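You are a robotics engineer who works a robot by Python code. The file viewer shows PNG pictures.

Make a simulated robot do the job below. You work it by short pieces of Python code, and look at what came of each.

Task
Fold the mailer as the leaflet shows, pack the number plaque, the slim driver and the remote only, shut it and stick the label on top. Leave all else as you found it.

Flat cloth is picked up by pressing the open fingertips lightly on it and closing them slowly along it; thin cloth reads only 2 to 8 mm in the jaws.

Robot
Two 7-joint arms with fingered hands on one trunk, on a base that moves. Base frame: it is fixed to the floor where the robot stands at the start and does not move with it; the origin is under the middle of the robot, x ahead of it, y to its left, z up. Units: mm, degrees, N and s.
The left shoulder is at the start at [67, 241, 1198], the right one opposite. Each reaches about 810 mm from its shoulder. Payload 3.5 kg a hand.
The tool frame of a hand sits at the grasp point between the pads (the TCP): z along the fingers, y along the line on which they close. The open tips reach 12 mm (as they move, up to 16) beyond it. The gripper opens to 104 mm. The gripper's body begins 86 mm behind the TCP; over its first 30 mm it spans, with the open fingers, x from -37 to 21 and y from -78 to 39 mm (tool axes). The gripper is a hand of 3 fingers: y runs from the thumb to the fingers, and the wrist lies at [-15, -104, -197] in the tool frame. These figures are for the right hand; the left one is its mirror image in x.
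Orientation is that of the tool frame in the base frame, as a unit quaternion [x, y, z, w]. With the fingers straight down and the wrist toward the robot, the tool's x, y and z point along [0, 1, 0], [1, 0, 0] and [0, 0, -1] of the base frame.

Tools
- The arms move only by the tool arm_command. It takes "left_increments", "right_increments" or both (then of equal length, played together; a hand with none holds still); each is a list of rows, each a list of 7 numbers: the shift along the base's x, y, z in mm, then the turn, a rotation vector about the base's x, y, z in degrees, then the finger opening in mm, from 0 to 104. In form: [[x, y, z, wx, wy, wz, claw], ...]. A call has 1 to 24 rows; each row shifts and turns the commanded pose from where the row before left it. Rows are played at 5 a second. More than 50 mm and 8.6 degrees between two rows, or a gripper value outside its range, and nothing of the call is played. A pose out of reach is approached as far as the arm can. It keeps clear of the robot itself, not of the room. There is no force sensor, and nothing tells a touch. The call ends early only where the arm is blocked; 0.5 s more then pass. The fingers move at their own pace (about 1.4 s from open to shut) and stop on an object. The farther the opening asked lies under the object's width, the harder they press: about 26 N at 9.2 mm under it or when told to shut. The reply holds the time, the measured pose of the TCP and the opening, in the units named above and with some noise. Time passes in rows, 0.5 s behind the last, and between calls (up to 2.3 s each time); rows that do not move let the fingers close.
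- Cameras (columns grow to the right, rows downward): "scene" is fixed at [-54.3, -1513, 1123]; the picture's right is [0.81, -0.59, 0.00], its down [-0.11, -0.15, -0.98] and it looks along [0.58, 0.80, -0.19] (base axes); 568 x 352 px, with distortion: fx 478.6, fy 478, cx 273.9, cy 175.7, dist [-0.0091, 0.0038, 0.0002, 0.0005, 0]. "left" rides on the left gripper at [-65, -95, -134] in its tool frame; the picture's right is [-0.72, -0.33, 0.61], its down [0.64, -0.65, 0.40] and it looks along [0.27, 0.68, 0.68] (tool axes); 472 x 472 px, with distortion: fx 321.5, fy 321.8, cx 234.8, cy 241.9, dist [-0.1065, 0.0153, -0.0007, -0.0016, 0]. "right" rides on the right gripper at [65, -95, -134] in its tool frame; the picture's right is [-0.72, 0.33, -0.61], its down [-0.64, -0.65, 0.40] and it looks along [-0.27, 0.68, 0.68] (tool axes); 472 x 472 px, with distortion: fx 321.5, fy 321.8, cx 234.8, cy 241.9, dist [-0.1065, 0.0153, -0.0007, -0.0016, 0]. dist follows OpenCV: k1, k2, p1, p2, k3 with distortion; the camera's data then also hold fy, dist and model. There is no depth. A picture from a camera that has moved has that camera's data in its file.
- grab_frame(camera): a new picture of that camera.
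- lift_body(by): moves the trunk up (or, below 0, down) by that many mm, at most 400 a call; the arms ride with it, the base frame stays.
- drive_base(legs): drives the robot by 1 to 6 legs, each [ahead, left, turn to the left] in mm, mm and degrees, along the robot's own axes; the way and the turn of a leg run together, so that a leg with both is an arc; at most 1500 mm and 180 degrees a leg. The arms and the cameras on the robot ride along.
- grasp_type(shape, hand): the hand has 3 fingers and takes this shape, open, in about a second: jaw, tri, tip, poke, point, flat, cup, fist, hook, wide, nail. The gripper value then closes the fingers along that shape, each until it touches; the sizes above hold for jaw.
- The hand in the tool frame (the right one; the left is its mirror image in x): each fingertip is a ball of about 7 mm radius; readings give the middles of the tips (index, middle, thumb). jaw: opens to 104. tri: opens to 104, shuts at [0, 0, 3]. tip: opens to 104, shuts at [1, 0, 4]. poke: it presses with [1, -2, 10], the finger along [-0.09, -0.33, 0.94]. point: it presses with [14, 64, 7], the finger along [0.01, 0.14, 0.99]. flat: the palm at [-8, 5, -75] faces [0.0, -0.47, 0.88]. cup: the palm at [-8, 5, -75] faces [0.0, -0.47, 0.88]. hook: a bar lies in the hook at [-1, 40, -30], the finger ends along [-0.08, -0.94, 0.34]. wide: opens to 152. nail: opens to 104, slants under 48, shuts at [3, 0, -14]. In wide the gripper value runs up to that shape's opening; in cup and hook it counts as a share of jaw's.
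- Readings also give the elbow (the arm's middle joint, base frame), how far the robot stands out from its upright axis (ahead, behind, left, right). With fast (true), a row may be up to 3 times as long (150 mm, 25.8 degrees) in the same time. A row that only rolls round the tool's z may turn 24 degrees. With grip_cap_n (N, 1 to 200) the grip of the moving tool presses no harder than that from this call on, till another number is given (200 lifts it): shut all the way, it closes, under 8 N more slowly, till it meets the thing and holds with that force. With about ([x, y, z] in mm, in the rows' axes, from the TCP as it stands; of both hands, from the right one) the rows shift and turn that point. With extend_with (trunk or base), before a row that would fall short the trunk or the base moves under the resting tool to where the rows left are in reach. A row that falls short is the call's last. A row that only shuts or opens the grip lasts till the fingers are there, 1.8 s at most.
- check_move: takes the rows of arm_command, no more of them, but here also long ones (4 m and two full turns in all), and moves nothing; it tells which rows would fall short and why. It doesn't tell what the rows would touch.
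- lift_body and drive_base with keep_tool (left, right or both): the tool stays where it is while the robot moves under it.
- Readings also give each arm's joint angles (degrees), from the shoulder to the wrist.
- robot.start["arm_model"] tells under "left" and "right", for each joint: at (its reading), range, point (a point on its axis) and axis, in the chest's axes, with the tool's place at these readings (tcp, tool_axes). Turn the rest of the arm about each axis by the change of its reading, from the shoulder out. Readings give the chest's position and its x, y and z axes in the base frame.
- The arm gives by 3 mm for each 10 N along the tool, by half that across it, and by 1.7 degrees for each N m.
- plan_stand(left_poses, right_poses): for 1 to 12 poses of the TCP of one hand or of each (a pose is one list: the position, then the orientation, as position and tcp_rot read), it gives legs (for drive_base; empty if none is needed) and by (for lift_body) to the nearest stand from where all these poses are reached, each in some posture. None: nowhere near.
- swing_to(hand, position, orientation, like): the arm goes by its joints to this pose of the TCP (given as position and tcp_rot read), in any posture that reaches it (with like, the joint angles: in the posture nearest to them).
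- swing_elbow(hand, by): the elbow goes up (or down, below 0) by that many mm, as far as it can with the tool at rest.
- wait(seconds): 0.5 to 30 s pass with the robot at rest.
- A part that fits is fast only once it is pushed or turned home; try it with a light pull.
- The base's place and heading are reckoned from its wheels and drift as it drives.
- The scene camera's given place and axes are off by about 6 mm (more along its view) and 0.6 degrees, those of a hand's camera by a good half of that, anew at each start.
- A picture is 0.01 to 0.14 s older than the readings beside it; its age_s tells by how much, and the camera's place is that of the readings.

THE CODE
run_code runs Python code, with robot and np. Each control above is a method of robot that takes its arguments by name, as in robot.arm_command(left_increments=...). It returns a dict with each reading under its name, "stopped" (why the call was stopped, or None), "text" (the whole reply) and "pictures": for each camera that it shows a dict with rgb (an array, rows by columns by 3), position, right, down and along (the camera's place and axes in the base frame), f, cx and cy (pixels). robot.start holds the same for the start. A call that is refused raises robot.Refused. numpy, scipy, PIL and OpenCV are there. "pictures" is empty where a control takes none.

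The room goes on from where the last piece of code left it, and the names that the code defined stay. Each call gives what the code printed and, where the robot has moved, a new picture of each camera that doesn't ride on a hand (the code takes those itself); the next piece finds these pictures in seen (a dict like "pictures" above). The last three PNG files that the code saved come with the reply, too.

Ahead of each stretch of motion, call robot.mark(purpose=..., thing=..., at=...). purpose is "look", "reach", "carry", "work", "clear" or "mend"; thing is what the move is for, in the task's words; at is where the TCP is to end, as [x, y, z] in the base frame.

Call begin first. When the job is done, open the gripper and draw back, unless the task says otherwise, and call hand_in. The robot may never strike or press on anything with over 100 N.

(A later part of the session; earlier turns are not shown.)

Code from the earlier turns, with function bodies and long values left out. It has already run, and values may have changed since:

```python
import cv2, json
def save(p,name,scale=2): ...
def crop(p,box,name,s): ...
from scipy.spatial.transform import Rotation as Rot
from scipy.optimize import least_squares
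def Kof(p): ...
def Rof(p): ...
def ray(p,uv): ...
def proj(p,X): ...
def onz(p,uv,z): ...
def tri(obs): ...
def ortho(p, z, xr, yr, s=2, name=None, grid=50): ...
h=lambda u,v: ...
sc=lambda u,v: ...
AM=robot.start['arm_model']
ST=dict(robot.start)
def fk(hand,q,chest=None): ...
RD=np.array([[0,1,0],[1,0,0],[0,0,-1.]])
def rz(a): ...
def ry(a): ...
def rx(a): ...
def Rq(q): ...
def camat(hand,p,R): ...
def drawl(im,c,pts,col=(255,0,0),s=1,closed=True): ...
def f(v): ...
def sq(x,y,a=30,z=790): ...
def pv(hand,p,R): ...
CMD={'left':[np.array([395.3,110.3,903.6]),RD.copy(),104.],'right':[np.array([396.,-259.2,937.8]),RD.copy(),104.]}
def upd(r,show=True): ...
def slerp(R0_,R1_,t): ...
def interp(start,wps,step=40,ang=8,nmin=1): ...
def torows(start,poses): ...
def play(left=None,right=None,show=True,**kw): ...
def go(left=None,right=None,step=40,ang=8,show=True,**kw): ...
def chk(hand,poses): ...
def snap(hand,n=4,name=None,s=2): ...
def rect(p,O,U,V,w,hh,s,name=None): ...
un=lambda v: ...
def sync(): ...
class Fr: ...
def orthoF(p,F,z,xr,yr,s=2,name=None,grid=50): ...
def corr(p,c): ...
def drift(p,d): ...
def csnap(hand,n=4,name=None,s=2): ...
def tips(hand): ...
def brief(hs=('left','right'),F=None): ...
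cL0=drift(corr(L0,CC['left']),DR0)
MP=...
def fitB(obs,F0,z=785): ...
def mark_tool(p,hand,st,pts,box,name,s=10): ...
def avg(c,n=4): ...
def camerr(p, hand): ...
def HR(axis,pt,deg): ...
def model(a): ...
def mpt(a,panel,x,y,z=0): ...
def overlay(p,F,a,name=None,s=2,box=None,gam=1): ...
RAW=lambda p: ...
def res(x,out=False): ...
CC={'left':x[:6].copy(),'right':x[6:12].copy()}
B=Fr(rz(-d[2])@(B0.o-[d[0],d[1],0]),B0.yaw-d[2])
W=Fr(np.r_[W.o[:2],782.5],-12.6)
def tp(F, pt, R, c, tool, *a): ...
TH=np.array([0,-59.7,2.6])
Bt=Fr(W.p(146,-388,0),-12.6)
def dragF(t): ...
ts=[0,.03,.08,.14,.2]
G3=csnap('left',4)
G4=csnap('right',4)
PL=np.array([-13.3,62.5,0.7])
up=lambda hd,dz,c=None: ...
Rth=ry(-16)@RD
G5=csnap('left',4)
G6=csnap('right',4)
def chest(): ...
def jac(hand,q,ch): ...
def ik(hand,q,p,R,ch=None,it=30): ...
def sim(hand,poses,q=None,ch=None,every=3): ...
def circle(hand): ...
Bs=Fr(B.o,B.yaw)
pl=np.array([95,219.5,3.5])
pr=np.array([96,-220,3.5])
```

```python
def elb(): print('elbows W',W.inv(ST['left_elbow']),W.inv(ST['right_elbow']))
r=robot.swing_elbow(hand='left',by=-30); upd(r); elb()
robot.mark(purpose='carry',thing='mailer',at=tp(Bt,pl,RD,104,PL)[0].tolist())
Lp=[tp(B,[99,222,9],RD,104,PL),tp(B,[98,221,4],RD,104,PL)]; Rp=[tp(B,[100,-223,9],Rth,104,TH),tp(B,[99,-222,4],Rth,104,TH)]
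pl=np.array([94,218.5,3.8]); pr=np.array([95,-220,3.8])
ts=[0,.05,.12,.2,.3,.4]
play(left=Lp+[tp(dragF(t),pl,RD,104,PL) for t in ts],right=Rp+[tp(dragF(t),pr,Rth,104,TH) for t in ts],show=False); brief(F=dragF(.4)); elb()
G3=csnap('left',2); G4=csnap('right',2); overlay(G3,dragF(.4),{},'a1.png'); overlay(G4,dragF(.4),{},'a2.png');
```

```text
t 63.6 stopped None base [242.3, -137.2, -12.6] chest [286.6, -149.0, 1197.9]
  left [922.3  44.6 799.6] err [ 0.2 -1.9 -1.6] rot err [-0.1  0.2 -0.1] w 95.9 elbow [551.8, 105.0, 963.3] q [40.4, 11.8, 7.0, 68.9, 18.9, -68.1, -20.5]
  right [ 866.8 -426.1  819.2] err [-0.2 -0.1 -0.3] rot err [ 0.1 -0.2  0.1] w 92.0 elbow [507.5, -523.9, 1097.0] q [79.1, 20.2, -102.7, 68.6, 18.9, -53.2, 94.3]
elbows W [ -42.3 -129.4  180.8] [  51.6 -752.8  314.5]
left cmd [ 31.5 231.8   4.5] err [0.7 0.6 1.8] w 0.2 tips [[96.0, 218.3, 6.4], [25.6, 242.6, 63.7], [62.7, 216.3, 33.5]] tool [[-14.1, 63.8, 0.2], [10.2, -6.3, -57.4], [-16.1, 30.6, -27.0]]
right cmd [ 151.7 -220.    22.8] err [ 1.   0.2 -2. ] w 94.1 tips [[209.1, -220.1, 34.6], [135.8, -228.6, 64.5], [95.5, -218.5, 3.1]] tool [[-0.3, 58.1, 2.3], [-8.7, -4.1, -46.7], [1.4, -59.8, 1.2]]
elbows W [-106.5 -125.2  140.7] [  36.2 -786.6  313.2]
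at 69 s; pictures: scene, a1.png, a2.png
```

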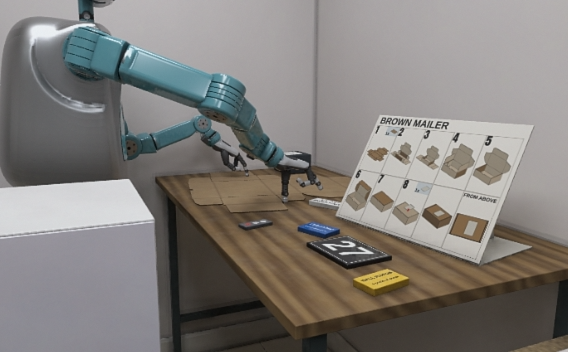

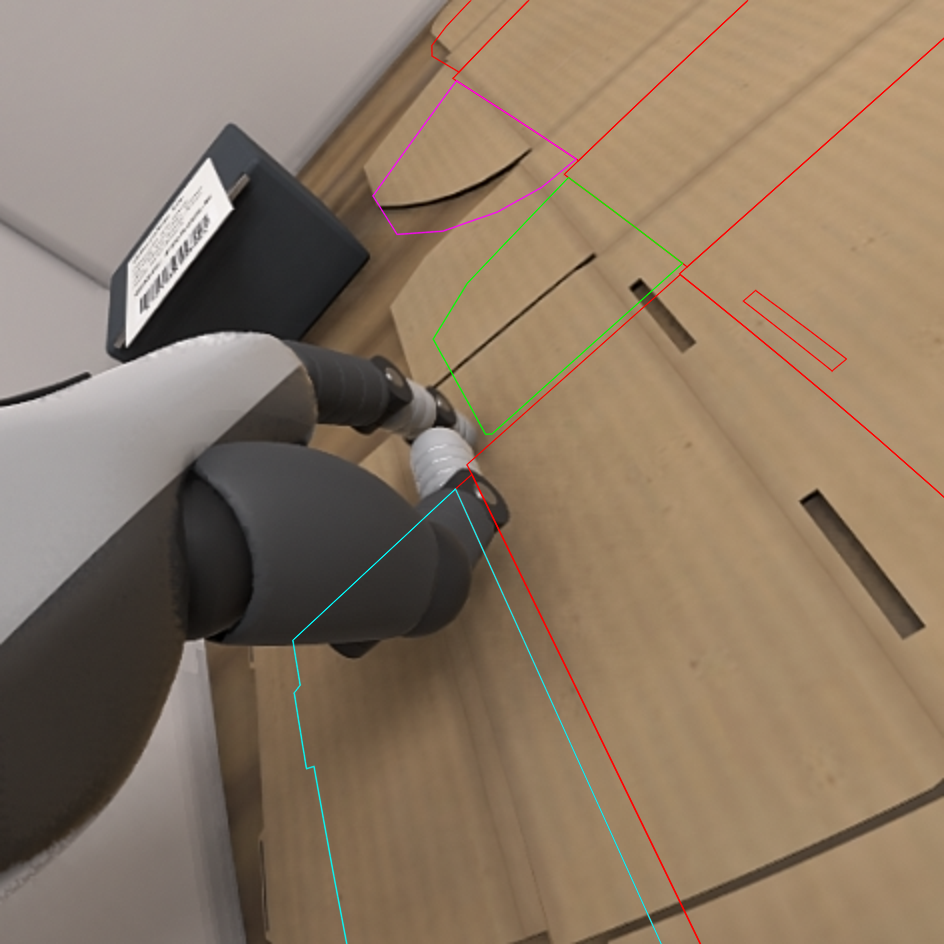

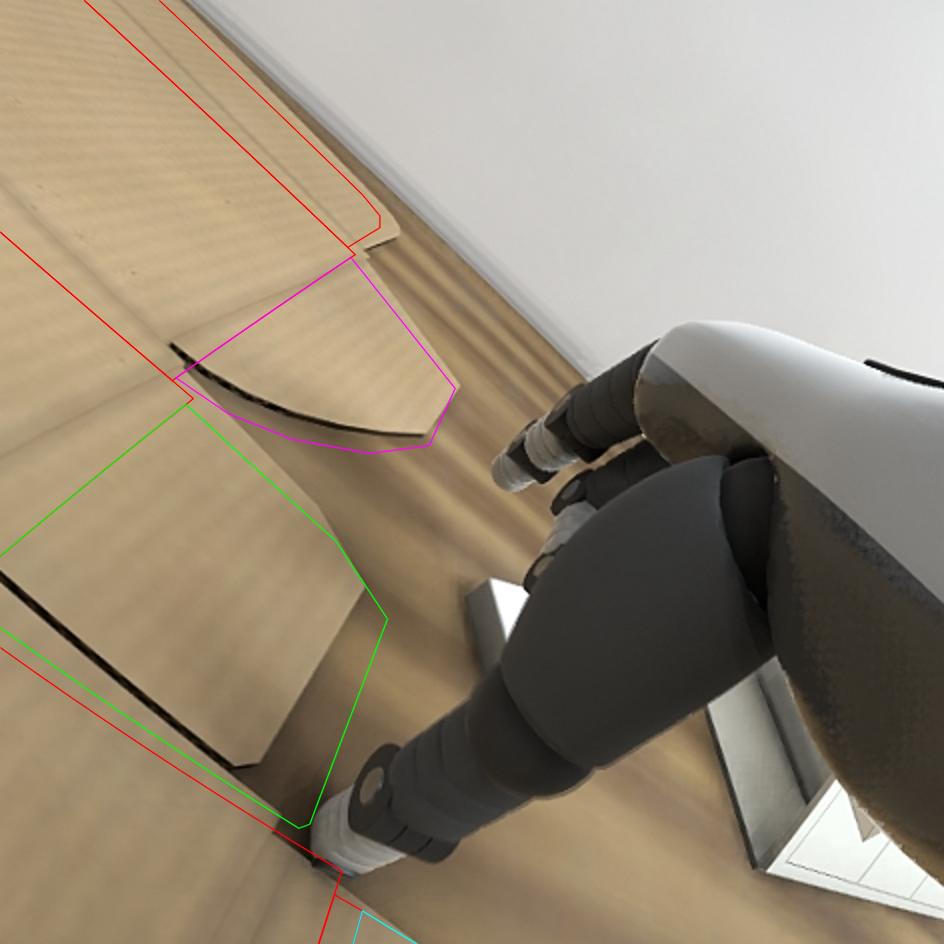

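```python
MP.update(cLb=(88,132),cRb=(88,-132),cLf=(-88,132),cRf=(-88,-132),sLb=(46,128),sLf=(-46,128),sRb=(46,-128),sRf=(-46,-128),wL0=(177,124.5),wL1=(247.5,202),wL2=(307,202),eLb1=(156,212.5),eRb0=(93,-212.5))
B=fitB([(G3,dict(cLb=(594,256),sLb=(662,315),sLf=(862,563),wL0=(530,151),wL1=(380,206),eLb1=(390,309))),(G4,dict(wR0=(172,345),wR1=(425,434),wR2=(460,385),eRb1=(365,592),eRb0=(258,763)))],B,782.5)
overlay(G3,B,{},'a1.png'); overlay(G4,B,{},'a2.png'); print(W.inv(B.o),B.yaw); brief(F=B)
mark_tool(G3,'left',ST,ST['left_fingertips'],(160,160,280,280),'c1.png',7)
```

```text
fit [ 782.1 -156.4  -22.8] res [[-0.6, 0.1], [0.5, 0.0], [0.6, -0.1], [1.0, -0.3], [-0.1, 1.7], [-1.2, -1.0], [0.6, -0.5], [-0.0, -0.8], [-2.4, 0.2], [2.0, 0.7], [-0.4, -0.0]]
[ 239.4 -334.2    0. ] -22.780926409292952
left cmd [-10.1 208.3   4.5] err [0.7 0.7 1.8] w 0.2 tips [[55.3, 200.5, 6.4], [-16.9, 218.6, 63.7], [22.3, 195.6, 33.5]] tool [[-14.1, 63.8, 0.2], [10.2, -6.3, -57.4], [-16.1, 30.6, -27.0]]
right cmd [ 148.7 -231.4   22.8] err [ 0.9  0.3 -2. ] w 94.1 tips [[206.0, -226.5, 34.6], [133.7, -241.3, 64.5], [92.6, -234.7, 3.1]] tool [[-0.3, 58.1, 2.3], [-8.7, -4.1, -46.7], [1.4, -59.8, 1.2]]
at 69 s; pictures: a1.png, a2.png, c1.png
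```

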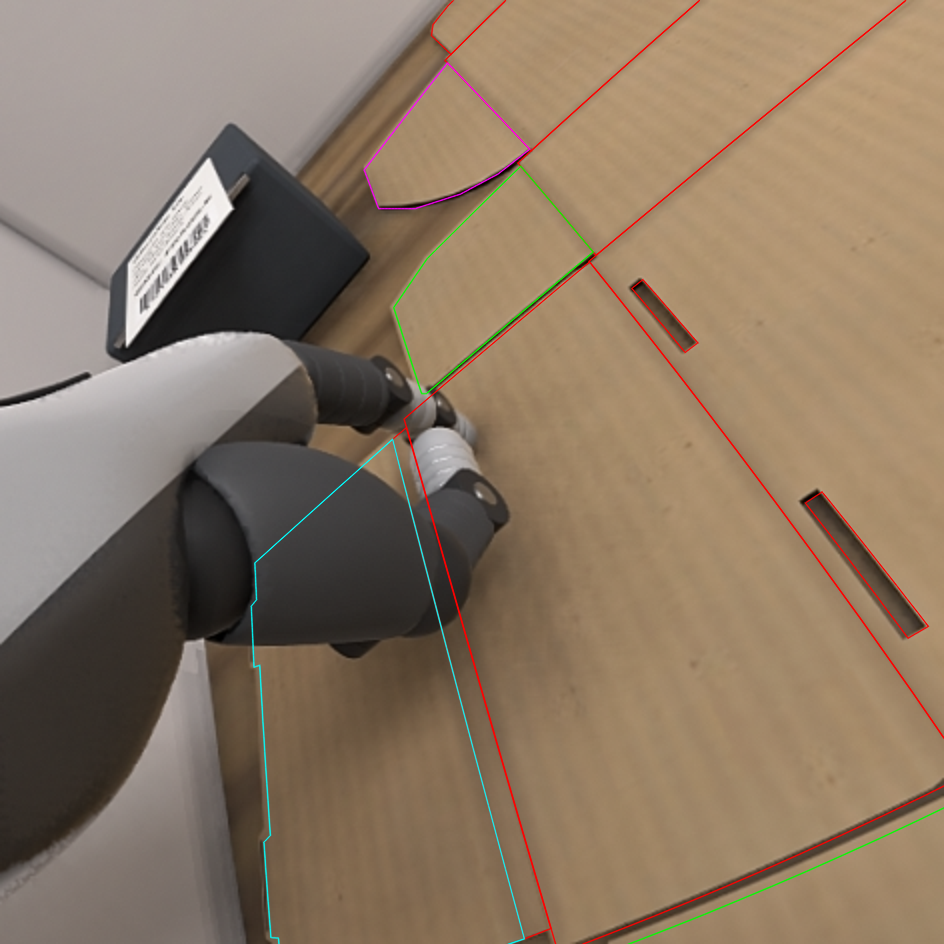

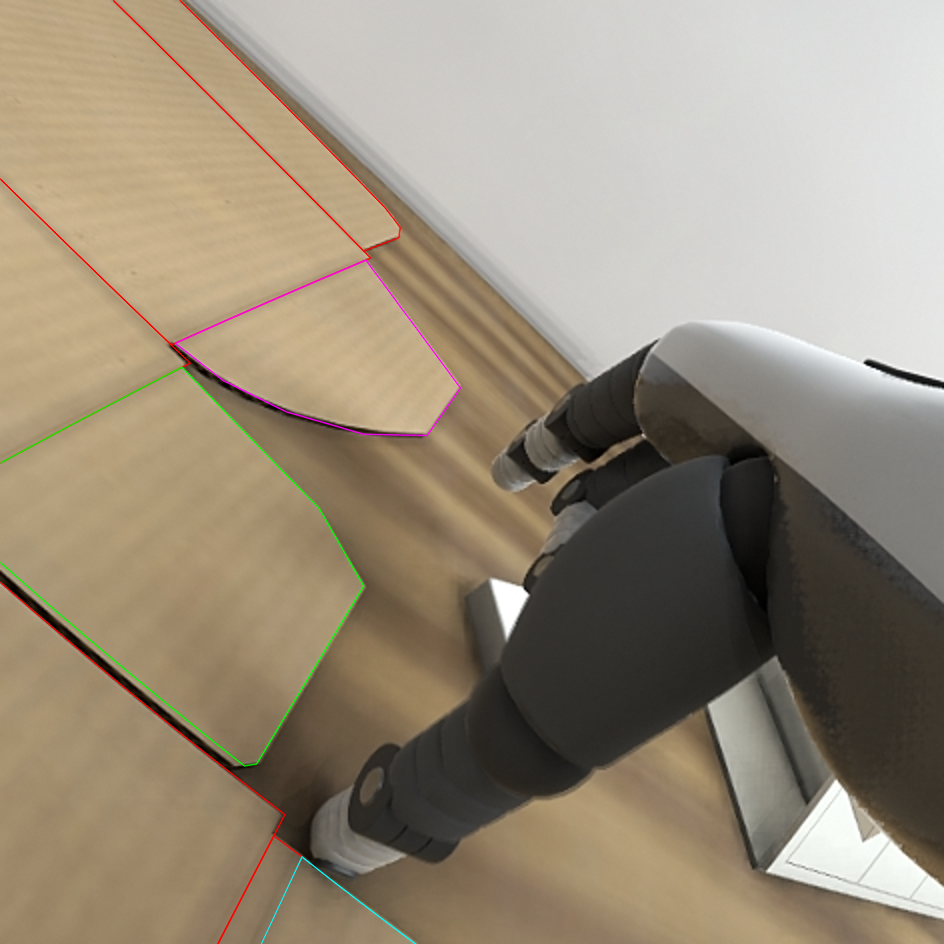

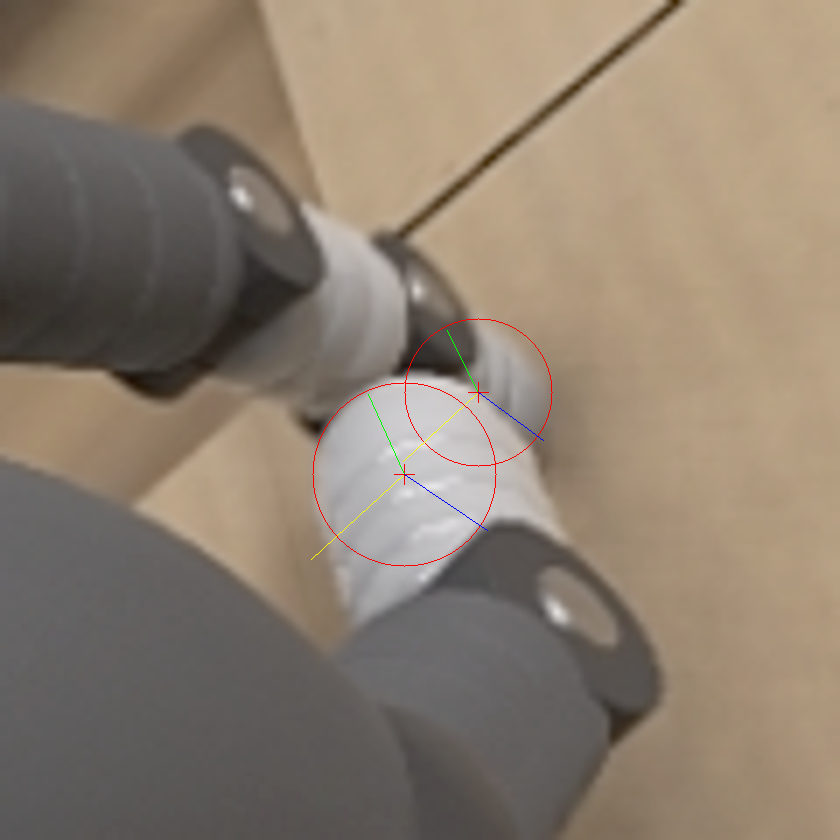

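```python
robot.mark(purpose='mend',thing='mailer',at=tp(B,[99,222,2],RD,104,PL)[0].tolist())
go(left=[up('left',14),tp(B,[97,222,16],RD,104,PL),tp(B,[100,223,5],RD,104,PL),tp(B,[99,222,1.5],RD,104,PL)],right=[tp(B,[98,-224,5],Rth,104,TH,5)],step=30,show=False); brief(F=B)
Bs=Fr(B.o,B.yaw)
pl=np.array([93.5,218.5,1.5]); pr=np.array([96,-222,5])
ts=[0,.04,.09,.15,.22,.3]
robot.mark(purpose='carry',thing='mailer',at=tp(Bt,pl,RD,104,PL)[0].tolist())
play(left=[tp(dragF(t),pl,RD,104,PL) for t in ts],right=[tp(dragF(t),pr,Rth,104,TH) for t in ts],show=False); brief(F=dragF(.3)); elb()
G3=csnap('left',2); G4=csnap('right',2); overlay(G3,dragF(.3),{},'a1.png'); overlay(G4,dragF(.3),{},'a2.png');
```

```text
left cmd [ 36.5 235.3   2.2] err [ 0.4 -0.1  1.3] w 0.2 tips [[100.7, 221.2, 3.8], [30.6, 245.3, 60.9], [67.5, 219.1, 30.5]] tool [[-14.1, 63.7, -0.3], [10.2, -6.3, -57.4], [-16.1, 30.6, -27.0]]
right cmd [ 154.7 -224.    24. ] err [-0.  -0.3  0. ] w 94.5 tips [[211.1, -224.3, 37.8], [137.9, -233.0, 67.8], [97.2, -224.8, 4.7]] tool [[-0.3, 58.1, 2.3], [-8.7, -4.1, -46.7], [-0.2, -60.5, 2.7]]
left cmd [ 31.  231.8   2.2] err [-1.2  0.1  1.6] w 96.0 tips [[92.2, 218.1, 4.9], [23.2, 242.2, 61.2], [60.3, 215.9, 30.9]] tool [[-13.9, 62.4, -0.8], [10.2, -6.3, -57.4], [-16.1, 30.6, -27.0]]
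right cmd [ 152.7 -222.    24. ] err [ 1.9  2.4 -0.8] w 94.5 tips [[211.1, -219.9, 37.1], [137.7, -228.2, 66.9], [98.6, -219.2, 5.3]] tool [[-0.3, 58.1, 2.3], [-8.7, -4.1, -46.7], [0.4, -58.8, 1.7]]
elbows W [-107.1 -119.3  142.6] [  38.  -786.4  305.7]
at 76 s; pictures: scene, a1.png, a2.png
```

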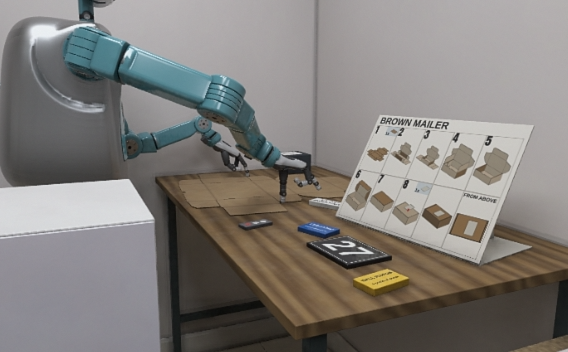

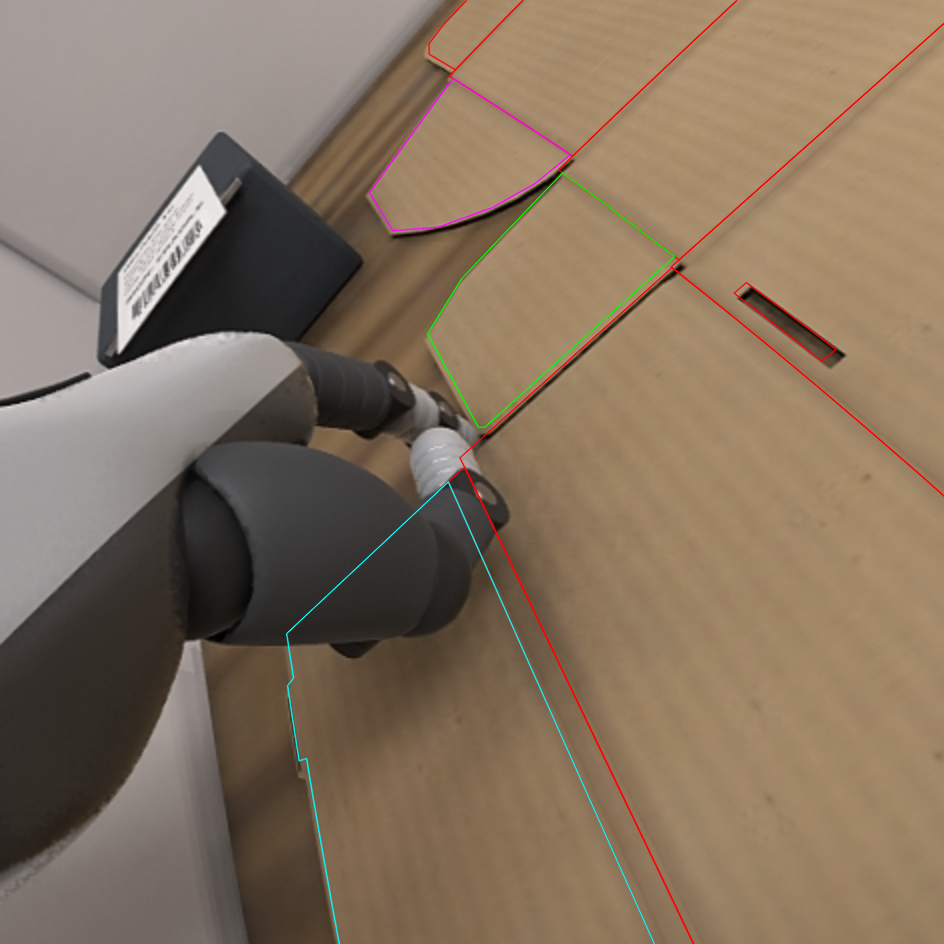

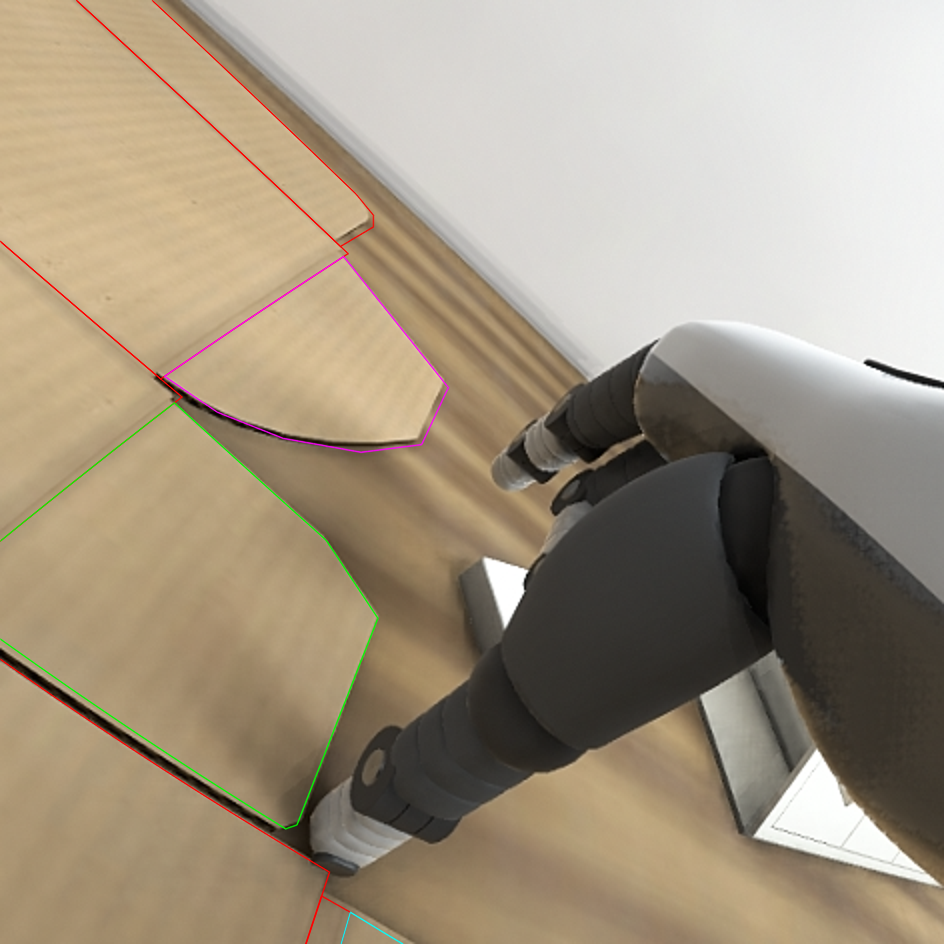

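```python
ts=[.36,.44,.53,.62,.71,.8,.88,.95,1]
play(left=[tp(dragF(t),pl,RD,104,PL) for t in ts],right=[tp(dragF(t),pr,Rth,104,TH) for t in ts],show=False); brief(F=Bt); elb()
G3=csnap('left',2); G4=csnap('right',2); overlay(G3,Bt,{},'a1.png'); overlay(G4,Bt,{},'a2.png');
```

```text
left cmd [ 31.  231.8   2.2] err [-0.6  0.1  3.1] w 96.0 tips [[92.8, 218.2, 6.1], [24.0, 242.0, 62.7], [61.1, 215.9, 32.3]] tool [[-13.9, 62.4, -0.8], [10.2, -6.3, -57.4], [-16.1, 30.6, -27.0]]
right cmd [ 152.7 -222.    24. ] err [0.3 0.3 0.7] w 94.5 tips [[209.4, -222.1, 38.6], [136.1, -230.5, 68.4], [97.0, -221.2, 6.7]] tool [[-0.3, 58.1, 2.3], [-8.7, -4.1, -46.7], [0.4, -58.8, 1.7]]
elbows W [-194.2 -131.2  119.5] [  13.5 -835.2  317.4]
at 83 s; pictures: scene, a1.png, a2.png
```

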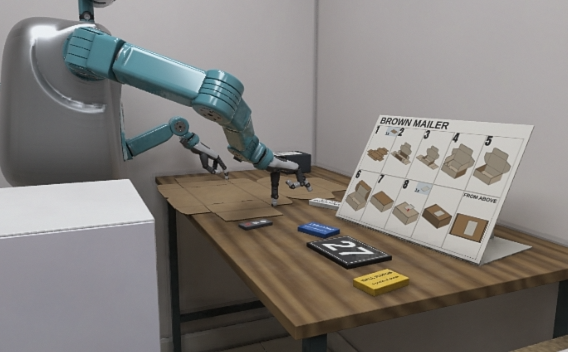

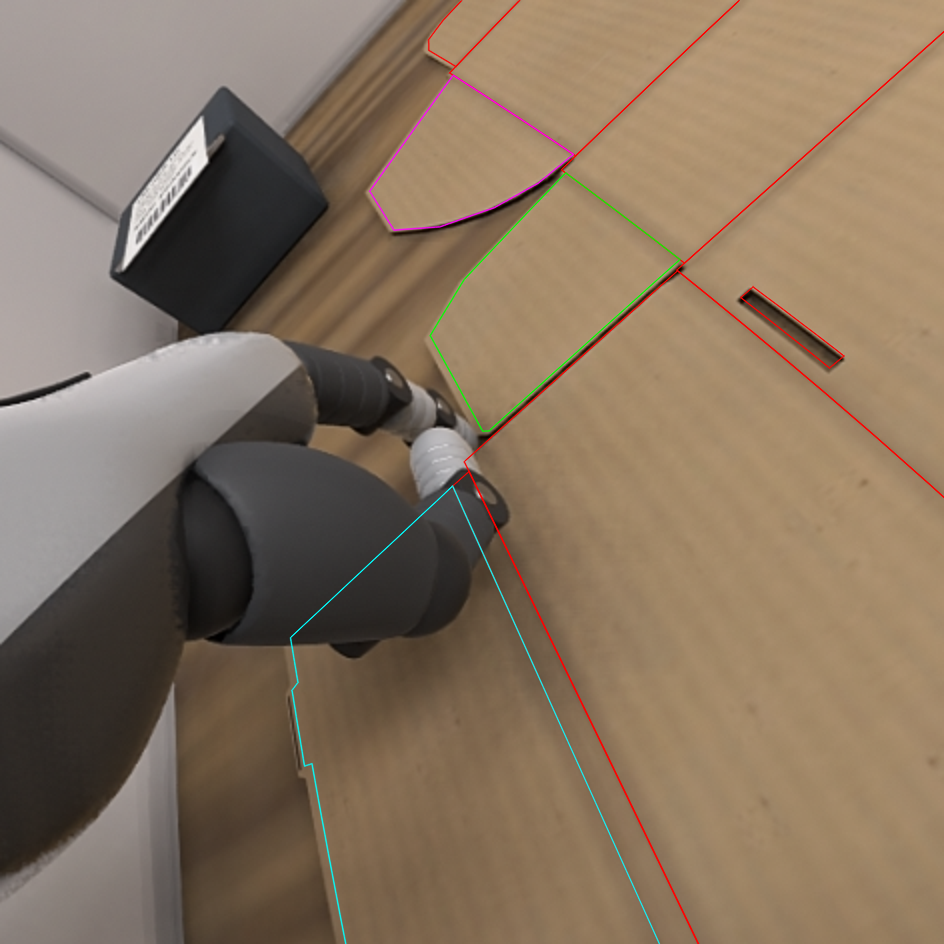

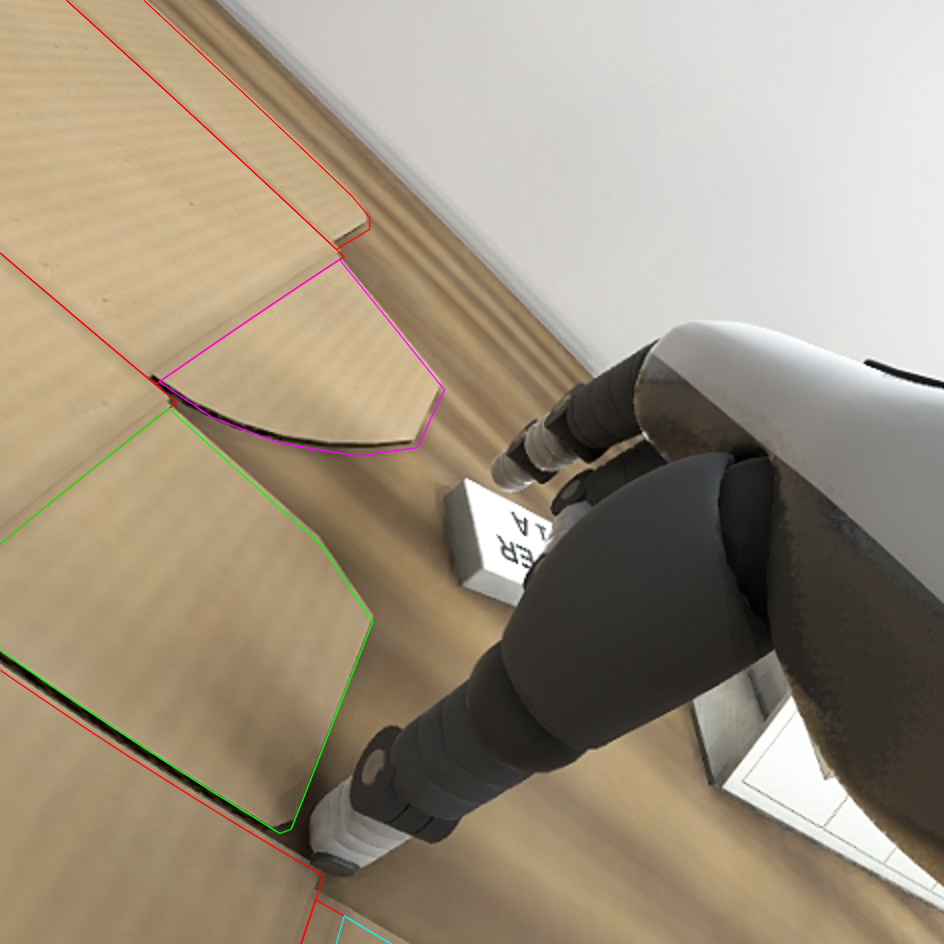

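```python
robot.mark(purpose='carry',thing='mailer',at=(CMD['left'][0]-W.R@[100,0,0]).tolist())
b0=np.array(ST['robot x, y, heading'])
r=robot.drive_base(legs=[[-100,0,0]]); upd(r,False); print(r['text'])
b1=np.array(ST['robot x, y, heading']); dR=rz(b1[2]-b0[2])
for hd in CMD:
    CMD[hd][0]=dR@(CMD[hd][0]-np.r_[b0[:2],0])+np.r_[b1[:2],0]; CMD[hd][1]=dR@CMD[hd][1]
B=Fr(dR@(Bt.o-np.r_[b0[:2],0])+np.r_[b1[:2],0],Bt.yaw+b1[2]-b0[2]); brief(F=B); print(W.inv(B.o))
G3=csnap('left',2); G4=csnap('right',2); overlay(G3,B,{},'a1.png'); overlay(G4,B,{},'a2.png'); crop(avg('scene',4),(100,120,340,260),'c3.png',6)
```

```text
t: 85.2
left_position: [664.0, 53.8, 787.8]
left_tcp_rot: [0.778, 0.628, 0.002, 0.001]
left_gripper_width: 96.0
left_shape: point
left_fingertips: [[-13.9, 62.4, -0.8], [10.2, -6.3, -57.4], [-16.1, 30.6, -27.0]]
left_joint angles: [8.0, 11.8, 1.9, 113.2, 10.6, -76.3, 3.3]
left_elbow: [305.2, 156.7, 900.4]
right_position: [685.1, -415.8, 807.8]
right_tcp_rot: [0.773, 0.619, 0.088, 0.108]
right_gripper_width: 96.8
right_shape: nail
right_fingertips: [[-0.3, 58.1, 2.3], [-8.7, -4.1, -46.7], [0.1, -60.1, 1.1]]
right_joint angles: [78.0, 36.5, -106.6, 94.2, 8.6, -55.0, 98.5]
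right_elbow: [359.5, -571.1, 1101.2]
trunk travel left (down, up): [-292.0, 462.0]
robot x, y, heading: [145.4, -114.6, -12.5]
stands out: [659.0, 240.0, 357.0, 470.0]
chest position: [190.4, -127.4, 1198.6]
chest axes: [[0.9671, -0.2164, -0.1336], [0.2184, 0.9759, 0.0], [0.1304, -0.0292, 0.991]]
left cmd [ 31.  231.8   2.2] err [ 1.8 -1.3  3.1] w 96.0 tips [[95.3, 216.9, 6.3], [26.2, 240.6, 62.7], [63.4, 214.5, 32.4]] tool [[-13.9, 62.4, -0.8], [10.2, -6.3, -57.4], [-16.1, 30.6, -27.0]]
right cmd [ 152.7 -222.    24. ] err [ 1.6 -1.6  1.3] w 96.8 tips [[210.7, -224.1, 39.1], [137.4, -232.3, 69.0], [96.8, -223.2, 7.7]] tool [[-0.3, 58.1, 2.3], [-8.7, -4.1, -46.7], [0.1, -60.1, 1.1]]
[  46.3 -385.6    0. ]
at 92 s; pictures: scene, a1.png, a2.png, c3.png
```

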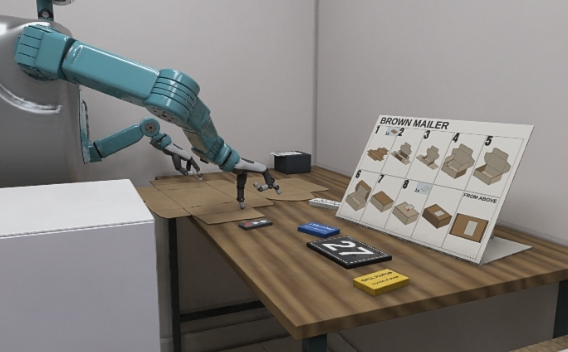

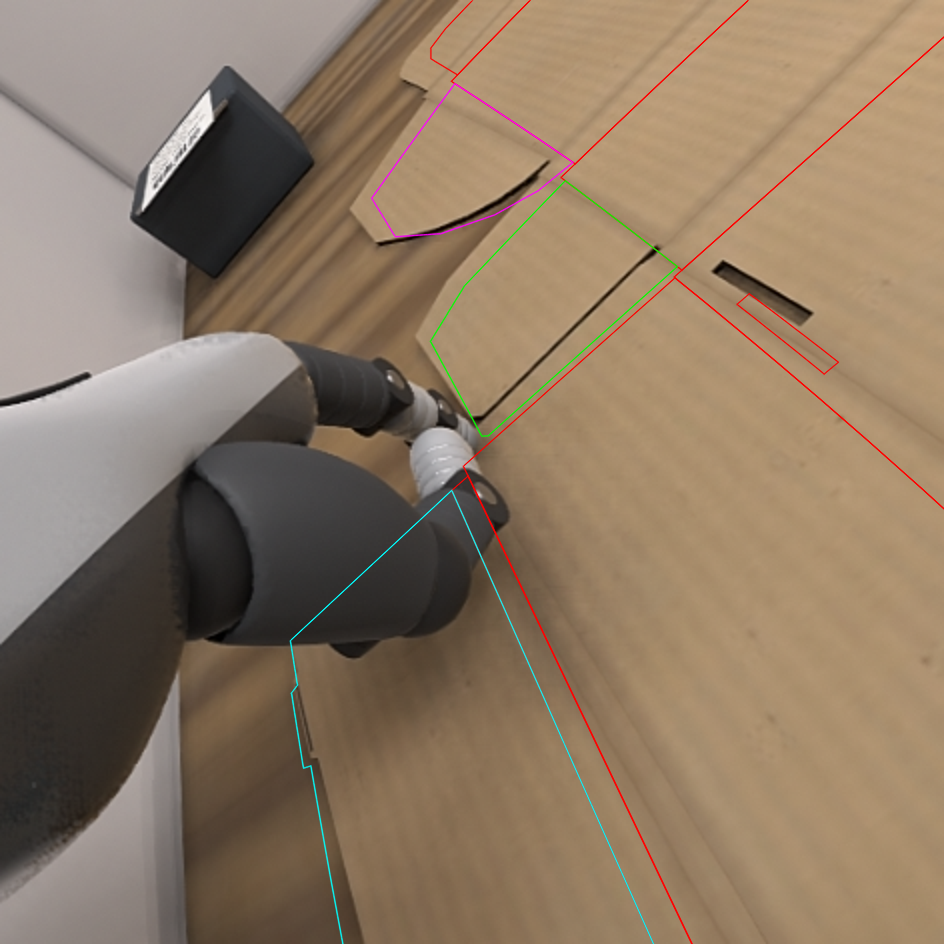

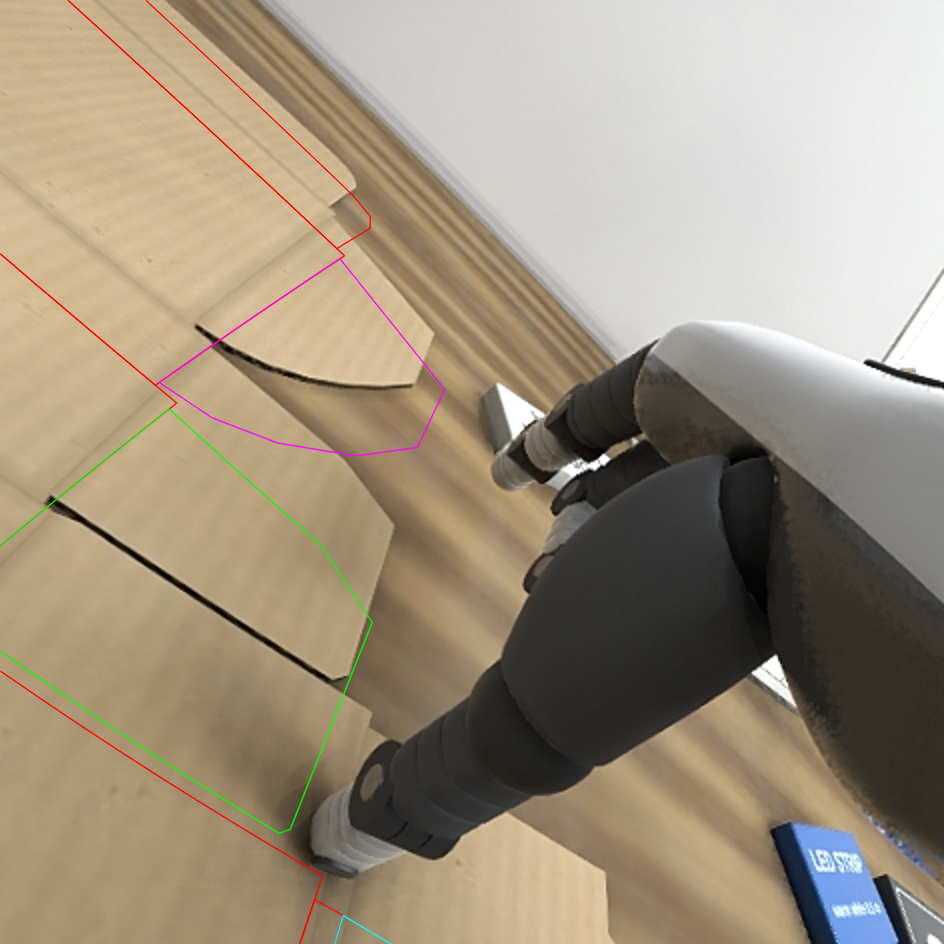

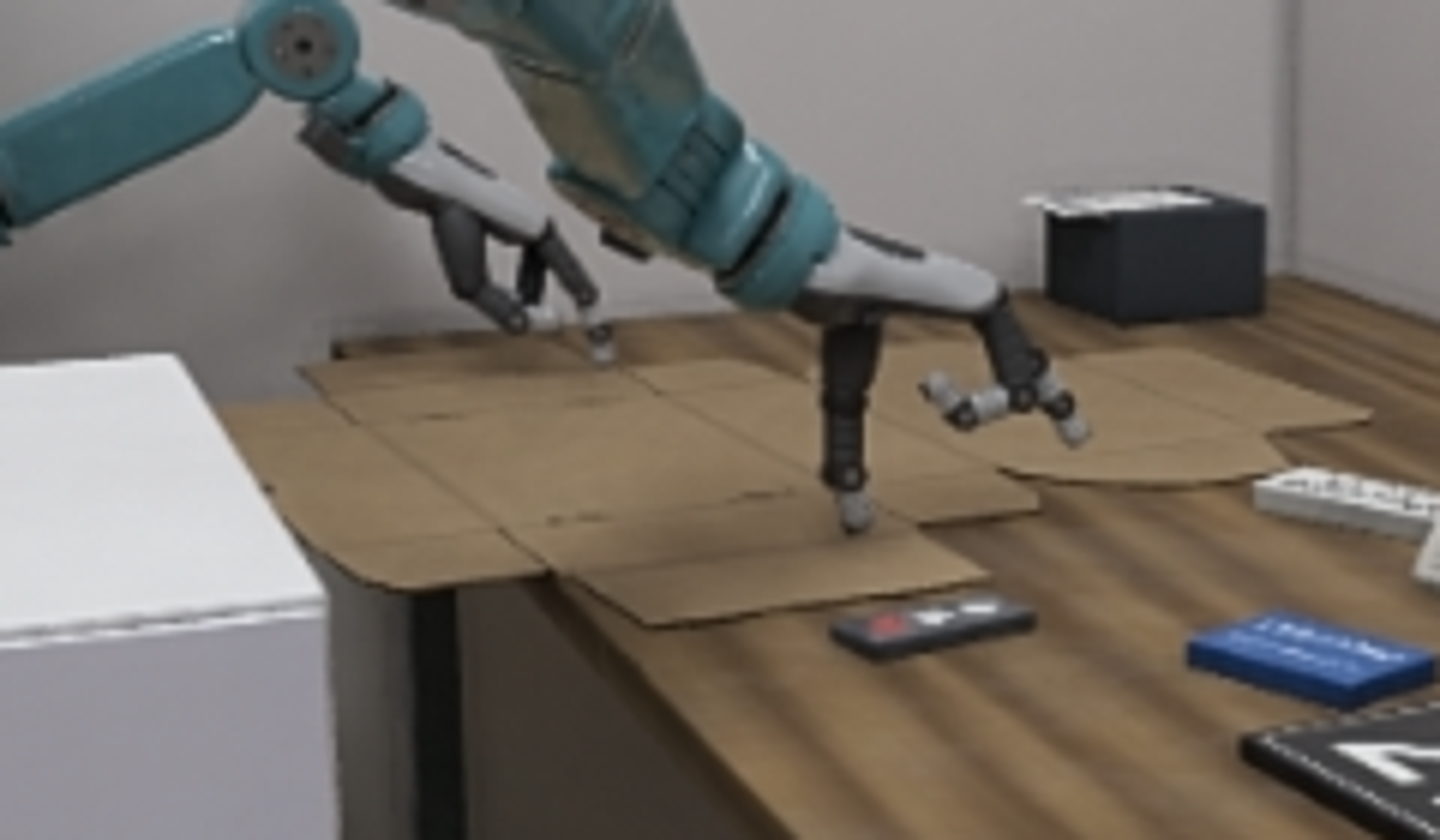

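```python
B=fitB([(G3,dict(cLb=(657,247),sLb=(763,293),wL0=(549,161),wL1=(378,242),wL2=(350,207),eLb1=(416,337))),(G4,dict(wR0=(197,326),wR1=(413,384),wR2=(434,335),eRb1=(394,525),eRb0=(347,677),cRb=(50,498),iRb=(605,873)))],B,782.5)
print(W.inv(B.o),B.yaw); brief(F=B)
for n in ('cLf','cRf','iLf','iRf'): print(n,W.inv(B.p(*MP[n],0)))
print('left edge',W.inv(onz(G3,[h(184,320),h(181,680),h(187,940)],780)))
print('block',W.inv(onz(G3,[h(213,278),h(314,161)],780)),W.inv(onz(cL0,[h(370,143),h(447,72)],780)),W.inv(onz(G5,[h(437,299)],780)))
print('driver',W.inv(onz(G4,[h(481,402)],780)))
# scene camera check
Sx=avg('scene',4); overlay(Sx,B,{},'c3.png',6,(100,120,340,260));
```

```text
fit [ 606.7 -176.7   -8.1] res [[0.4, 0.7], [2.6, 0.7], [2.0, 1.0], [0.4, 1.8], [-3.9, 2.5], [0.4, 0.0], [0.3, -1.6], [0.4, -2.2], [-1.1, -1.1], [-0.6, -0.1], [0.1, -0.6], [-0.9, -1.2], [-0.1, -0.1]]
[  72.7 -392.3    0. ] -8.113199538148429
left cmd [ 22.5 237.6   2.2] err [ 1.7 -1.4  3.1] w 96.0 tips [[85.5, 218.0, 6.3], [18.4, 246.8, 62.7], [53.5, 218.0, 32.4]] tool [[-13.9, 62.4, -0.8], [10.2, -6.3, -57.4], [-16.1, 30.6, -27.0]]
right cmd [ 109.9 -224.    24. ] err [ 1.5 -1.7  1.3] w 96.8 tips [[167.7, -230.4, 39.1], [93.9, -233.1, 69.0], [54.1, -221.0, 7.7]] tool [[-0.3, 58.1, 2.3], [-8.7, -4.1, -46.7], [0.1, -60.1, 1.1]]
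cLf [ -25.4 -267.6    0. ]
cRf [  -4.7 -530.8    0. ]
iLf [-31.6 -85.5   0. ]
iRf [  17.5 -711.6    0. ]
left edge [[481.4   1.1  -2.5]
 [153.9   2.9  -2.5]
 [ 50.    5.6  -2.5]]
block [[ 494.4  -37.4   -2.5]
 [ 494.6 -158.8   -2.5]] [[ 500.5  -37.4   -2.5]
 [ 500.1 -155.9   -2.5]] [[ 490.2 -158.3   -2.5]]
driver [[ 379.3 -608.6   -2.5]]
at 96 s; pictures: c3.png
```

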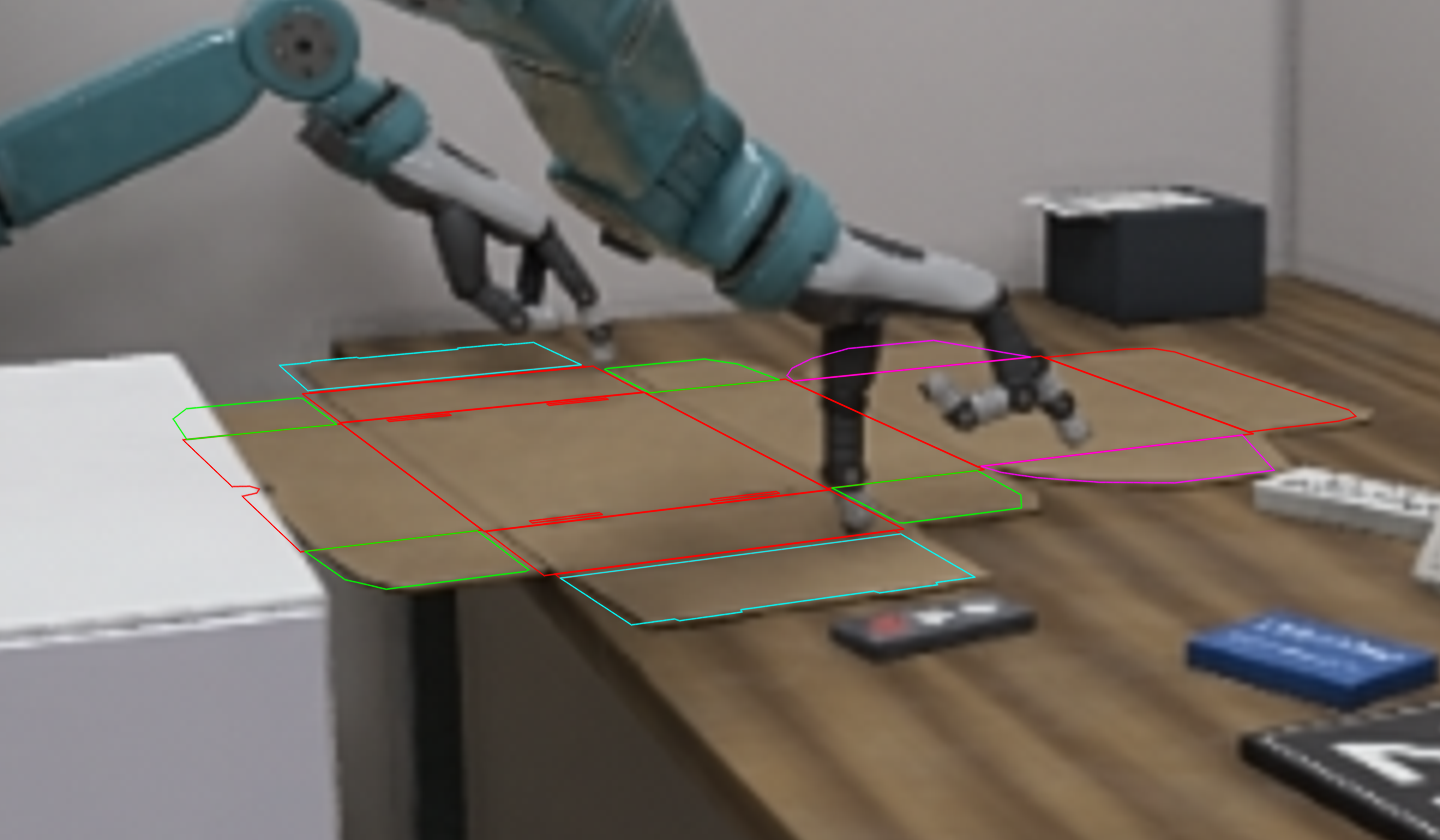

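```python
s6=lambda u,v:np.array([100+(u+.5)/6-.5,120+(v+.5)/6-.5])
SO=[((-80,-314),s6(649,626)),((80,-314),s6(991,577)),((156,-212.5),s6(1039,510)),((177,-124.5),s6(999,467)),((-80,314),s6(299,367)),((-88,-132),s6(499,529)),((-156,-212),s6(404,589)),((-88,132),s6(357,423)),((307,-202),s6(1291,468))]
f=lambda c:np.r_[(proj(corr(Sx,c),B.p([(*a,0) for a,b in SO]))-[b for a,b in SO]).ravel()/.4,c[:3]/[5,5,8],c[3:]/.6]
s=least_squares(f,np.zeros(6)); CC['scene']=s.x; print(s.x,s.fun[:-6]*.4)
def ssnap(n=4): return corr(avg('scene',n),CC['scene'])
robot.mark(purpose='mend',thing='mailer',at=tp(B,[100,-223,3],Rth,104,TH)[0].tolist())
go(left=[up('left',12),tp(B,[99,222,12],RD,104,PL),tp(B,[100,223,5],RD,104,PL),tp(B,[99,222,.5],RD,104,PL)],right=[up('right',10),tp(B,[98,-223,14],Rth,104,TH,50),tp(B,[102,-224,6],Rth,104,TH),tp(B,[101,-223,2.5],Rth,104,TH)],step=30,show=False); brief(F=B)
Bs=Fr(B.o,B.yaw); Bt=Fr(W.p(43,-391,0),-12.6)
pl=np.array([93.5,219,.5]); pr=np.array([96,-223,2.5])
ts=[0,.08,.2,.35,.5,.65,.8,.92,1]
robot.mark(purpose='carry',thing='mailer',at=tp(Bt,pl,RD,104,PL)[0].tolist())
play(left=[tp(dragF(t),pl,RD,104,PL) for t in ts],right=[tp(dragF(t),pr,Rth,104,TH) for t in ts],show=False); brief(F=Bt); elb()
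G3=csnap('left',2); G4=csnap('right',2); overlay(G3,Bt,{},'a1.png'); overlay(G4,Bt,{},'a2.png'); overlay(ssnap(),Bt,{},'c3.png',6,(100,120,340,260));
```

```text
[ 0.4  0.1  1.6 -0.   0.4 -0.1] [-0.1 -0.2  0.1  0.   0.  -0.3 -0.4 -0.1 -0.3 -0.2  0.3  0.2 -0.1  0.1  0.4  0.2  0.1  0.3]
left cmd [ 36.5 235.3   1.2] err [ 1.7 -0.4  3.8] w 96.0 tips [[100.6, 221.1, 5.8], [31.8, 244.8, 62.4], [68.7, 218.7, 32.0]] tool [[-13.9, 62.4, -0.8], [10.2, -6.3, -57.4], [-16.1, 30.6, -27.0]]
right cmd [ 157.7 -223.    21.5] err [-1.2 -0.1  2. ] w 90.4 tips [[213.0, -223.5, 37.0], [139.9, -231.8, 67.3], [98.9, -222.9, 6.2]] tool [[-0.3, 58.1, 2.3], [-8.7, -4.1, -46.7], [0.1, -60.1, 1.1]]
left cmd [ 31.  232.3   1.2] err [0.6 0.7 3.3] w 0.0 tips [[94.5, 219.4, 4.4], [25.2, 243.0, 61.9], [62.2, 216.9, 31.5]] tool [[-13.7, 62.8, 0.2], [10.2, -6.3, -57.4], [-16.1, 30.6, -27.0]]
right cmd [ 152.7 -223.    21.5] err [ 1.3 -1.2  0.2] w 90.4 tips [[210.5, -224.4, 35.5], [137.2, -233.0, 65.4], [97.9, -223.8, 4.4]] tool [[-0.3, 58.1, 2.3], [-8.7, -4.1, -46.7], [0.5, -58.7, 1.2]]
elbows W [-293.4 -118.3  121.5] [ -85.2 -839.2  317.2]
at 106 s; pictures: scene, a1.png, a2.png, c3.png
```

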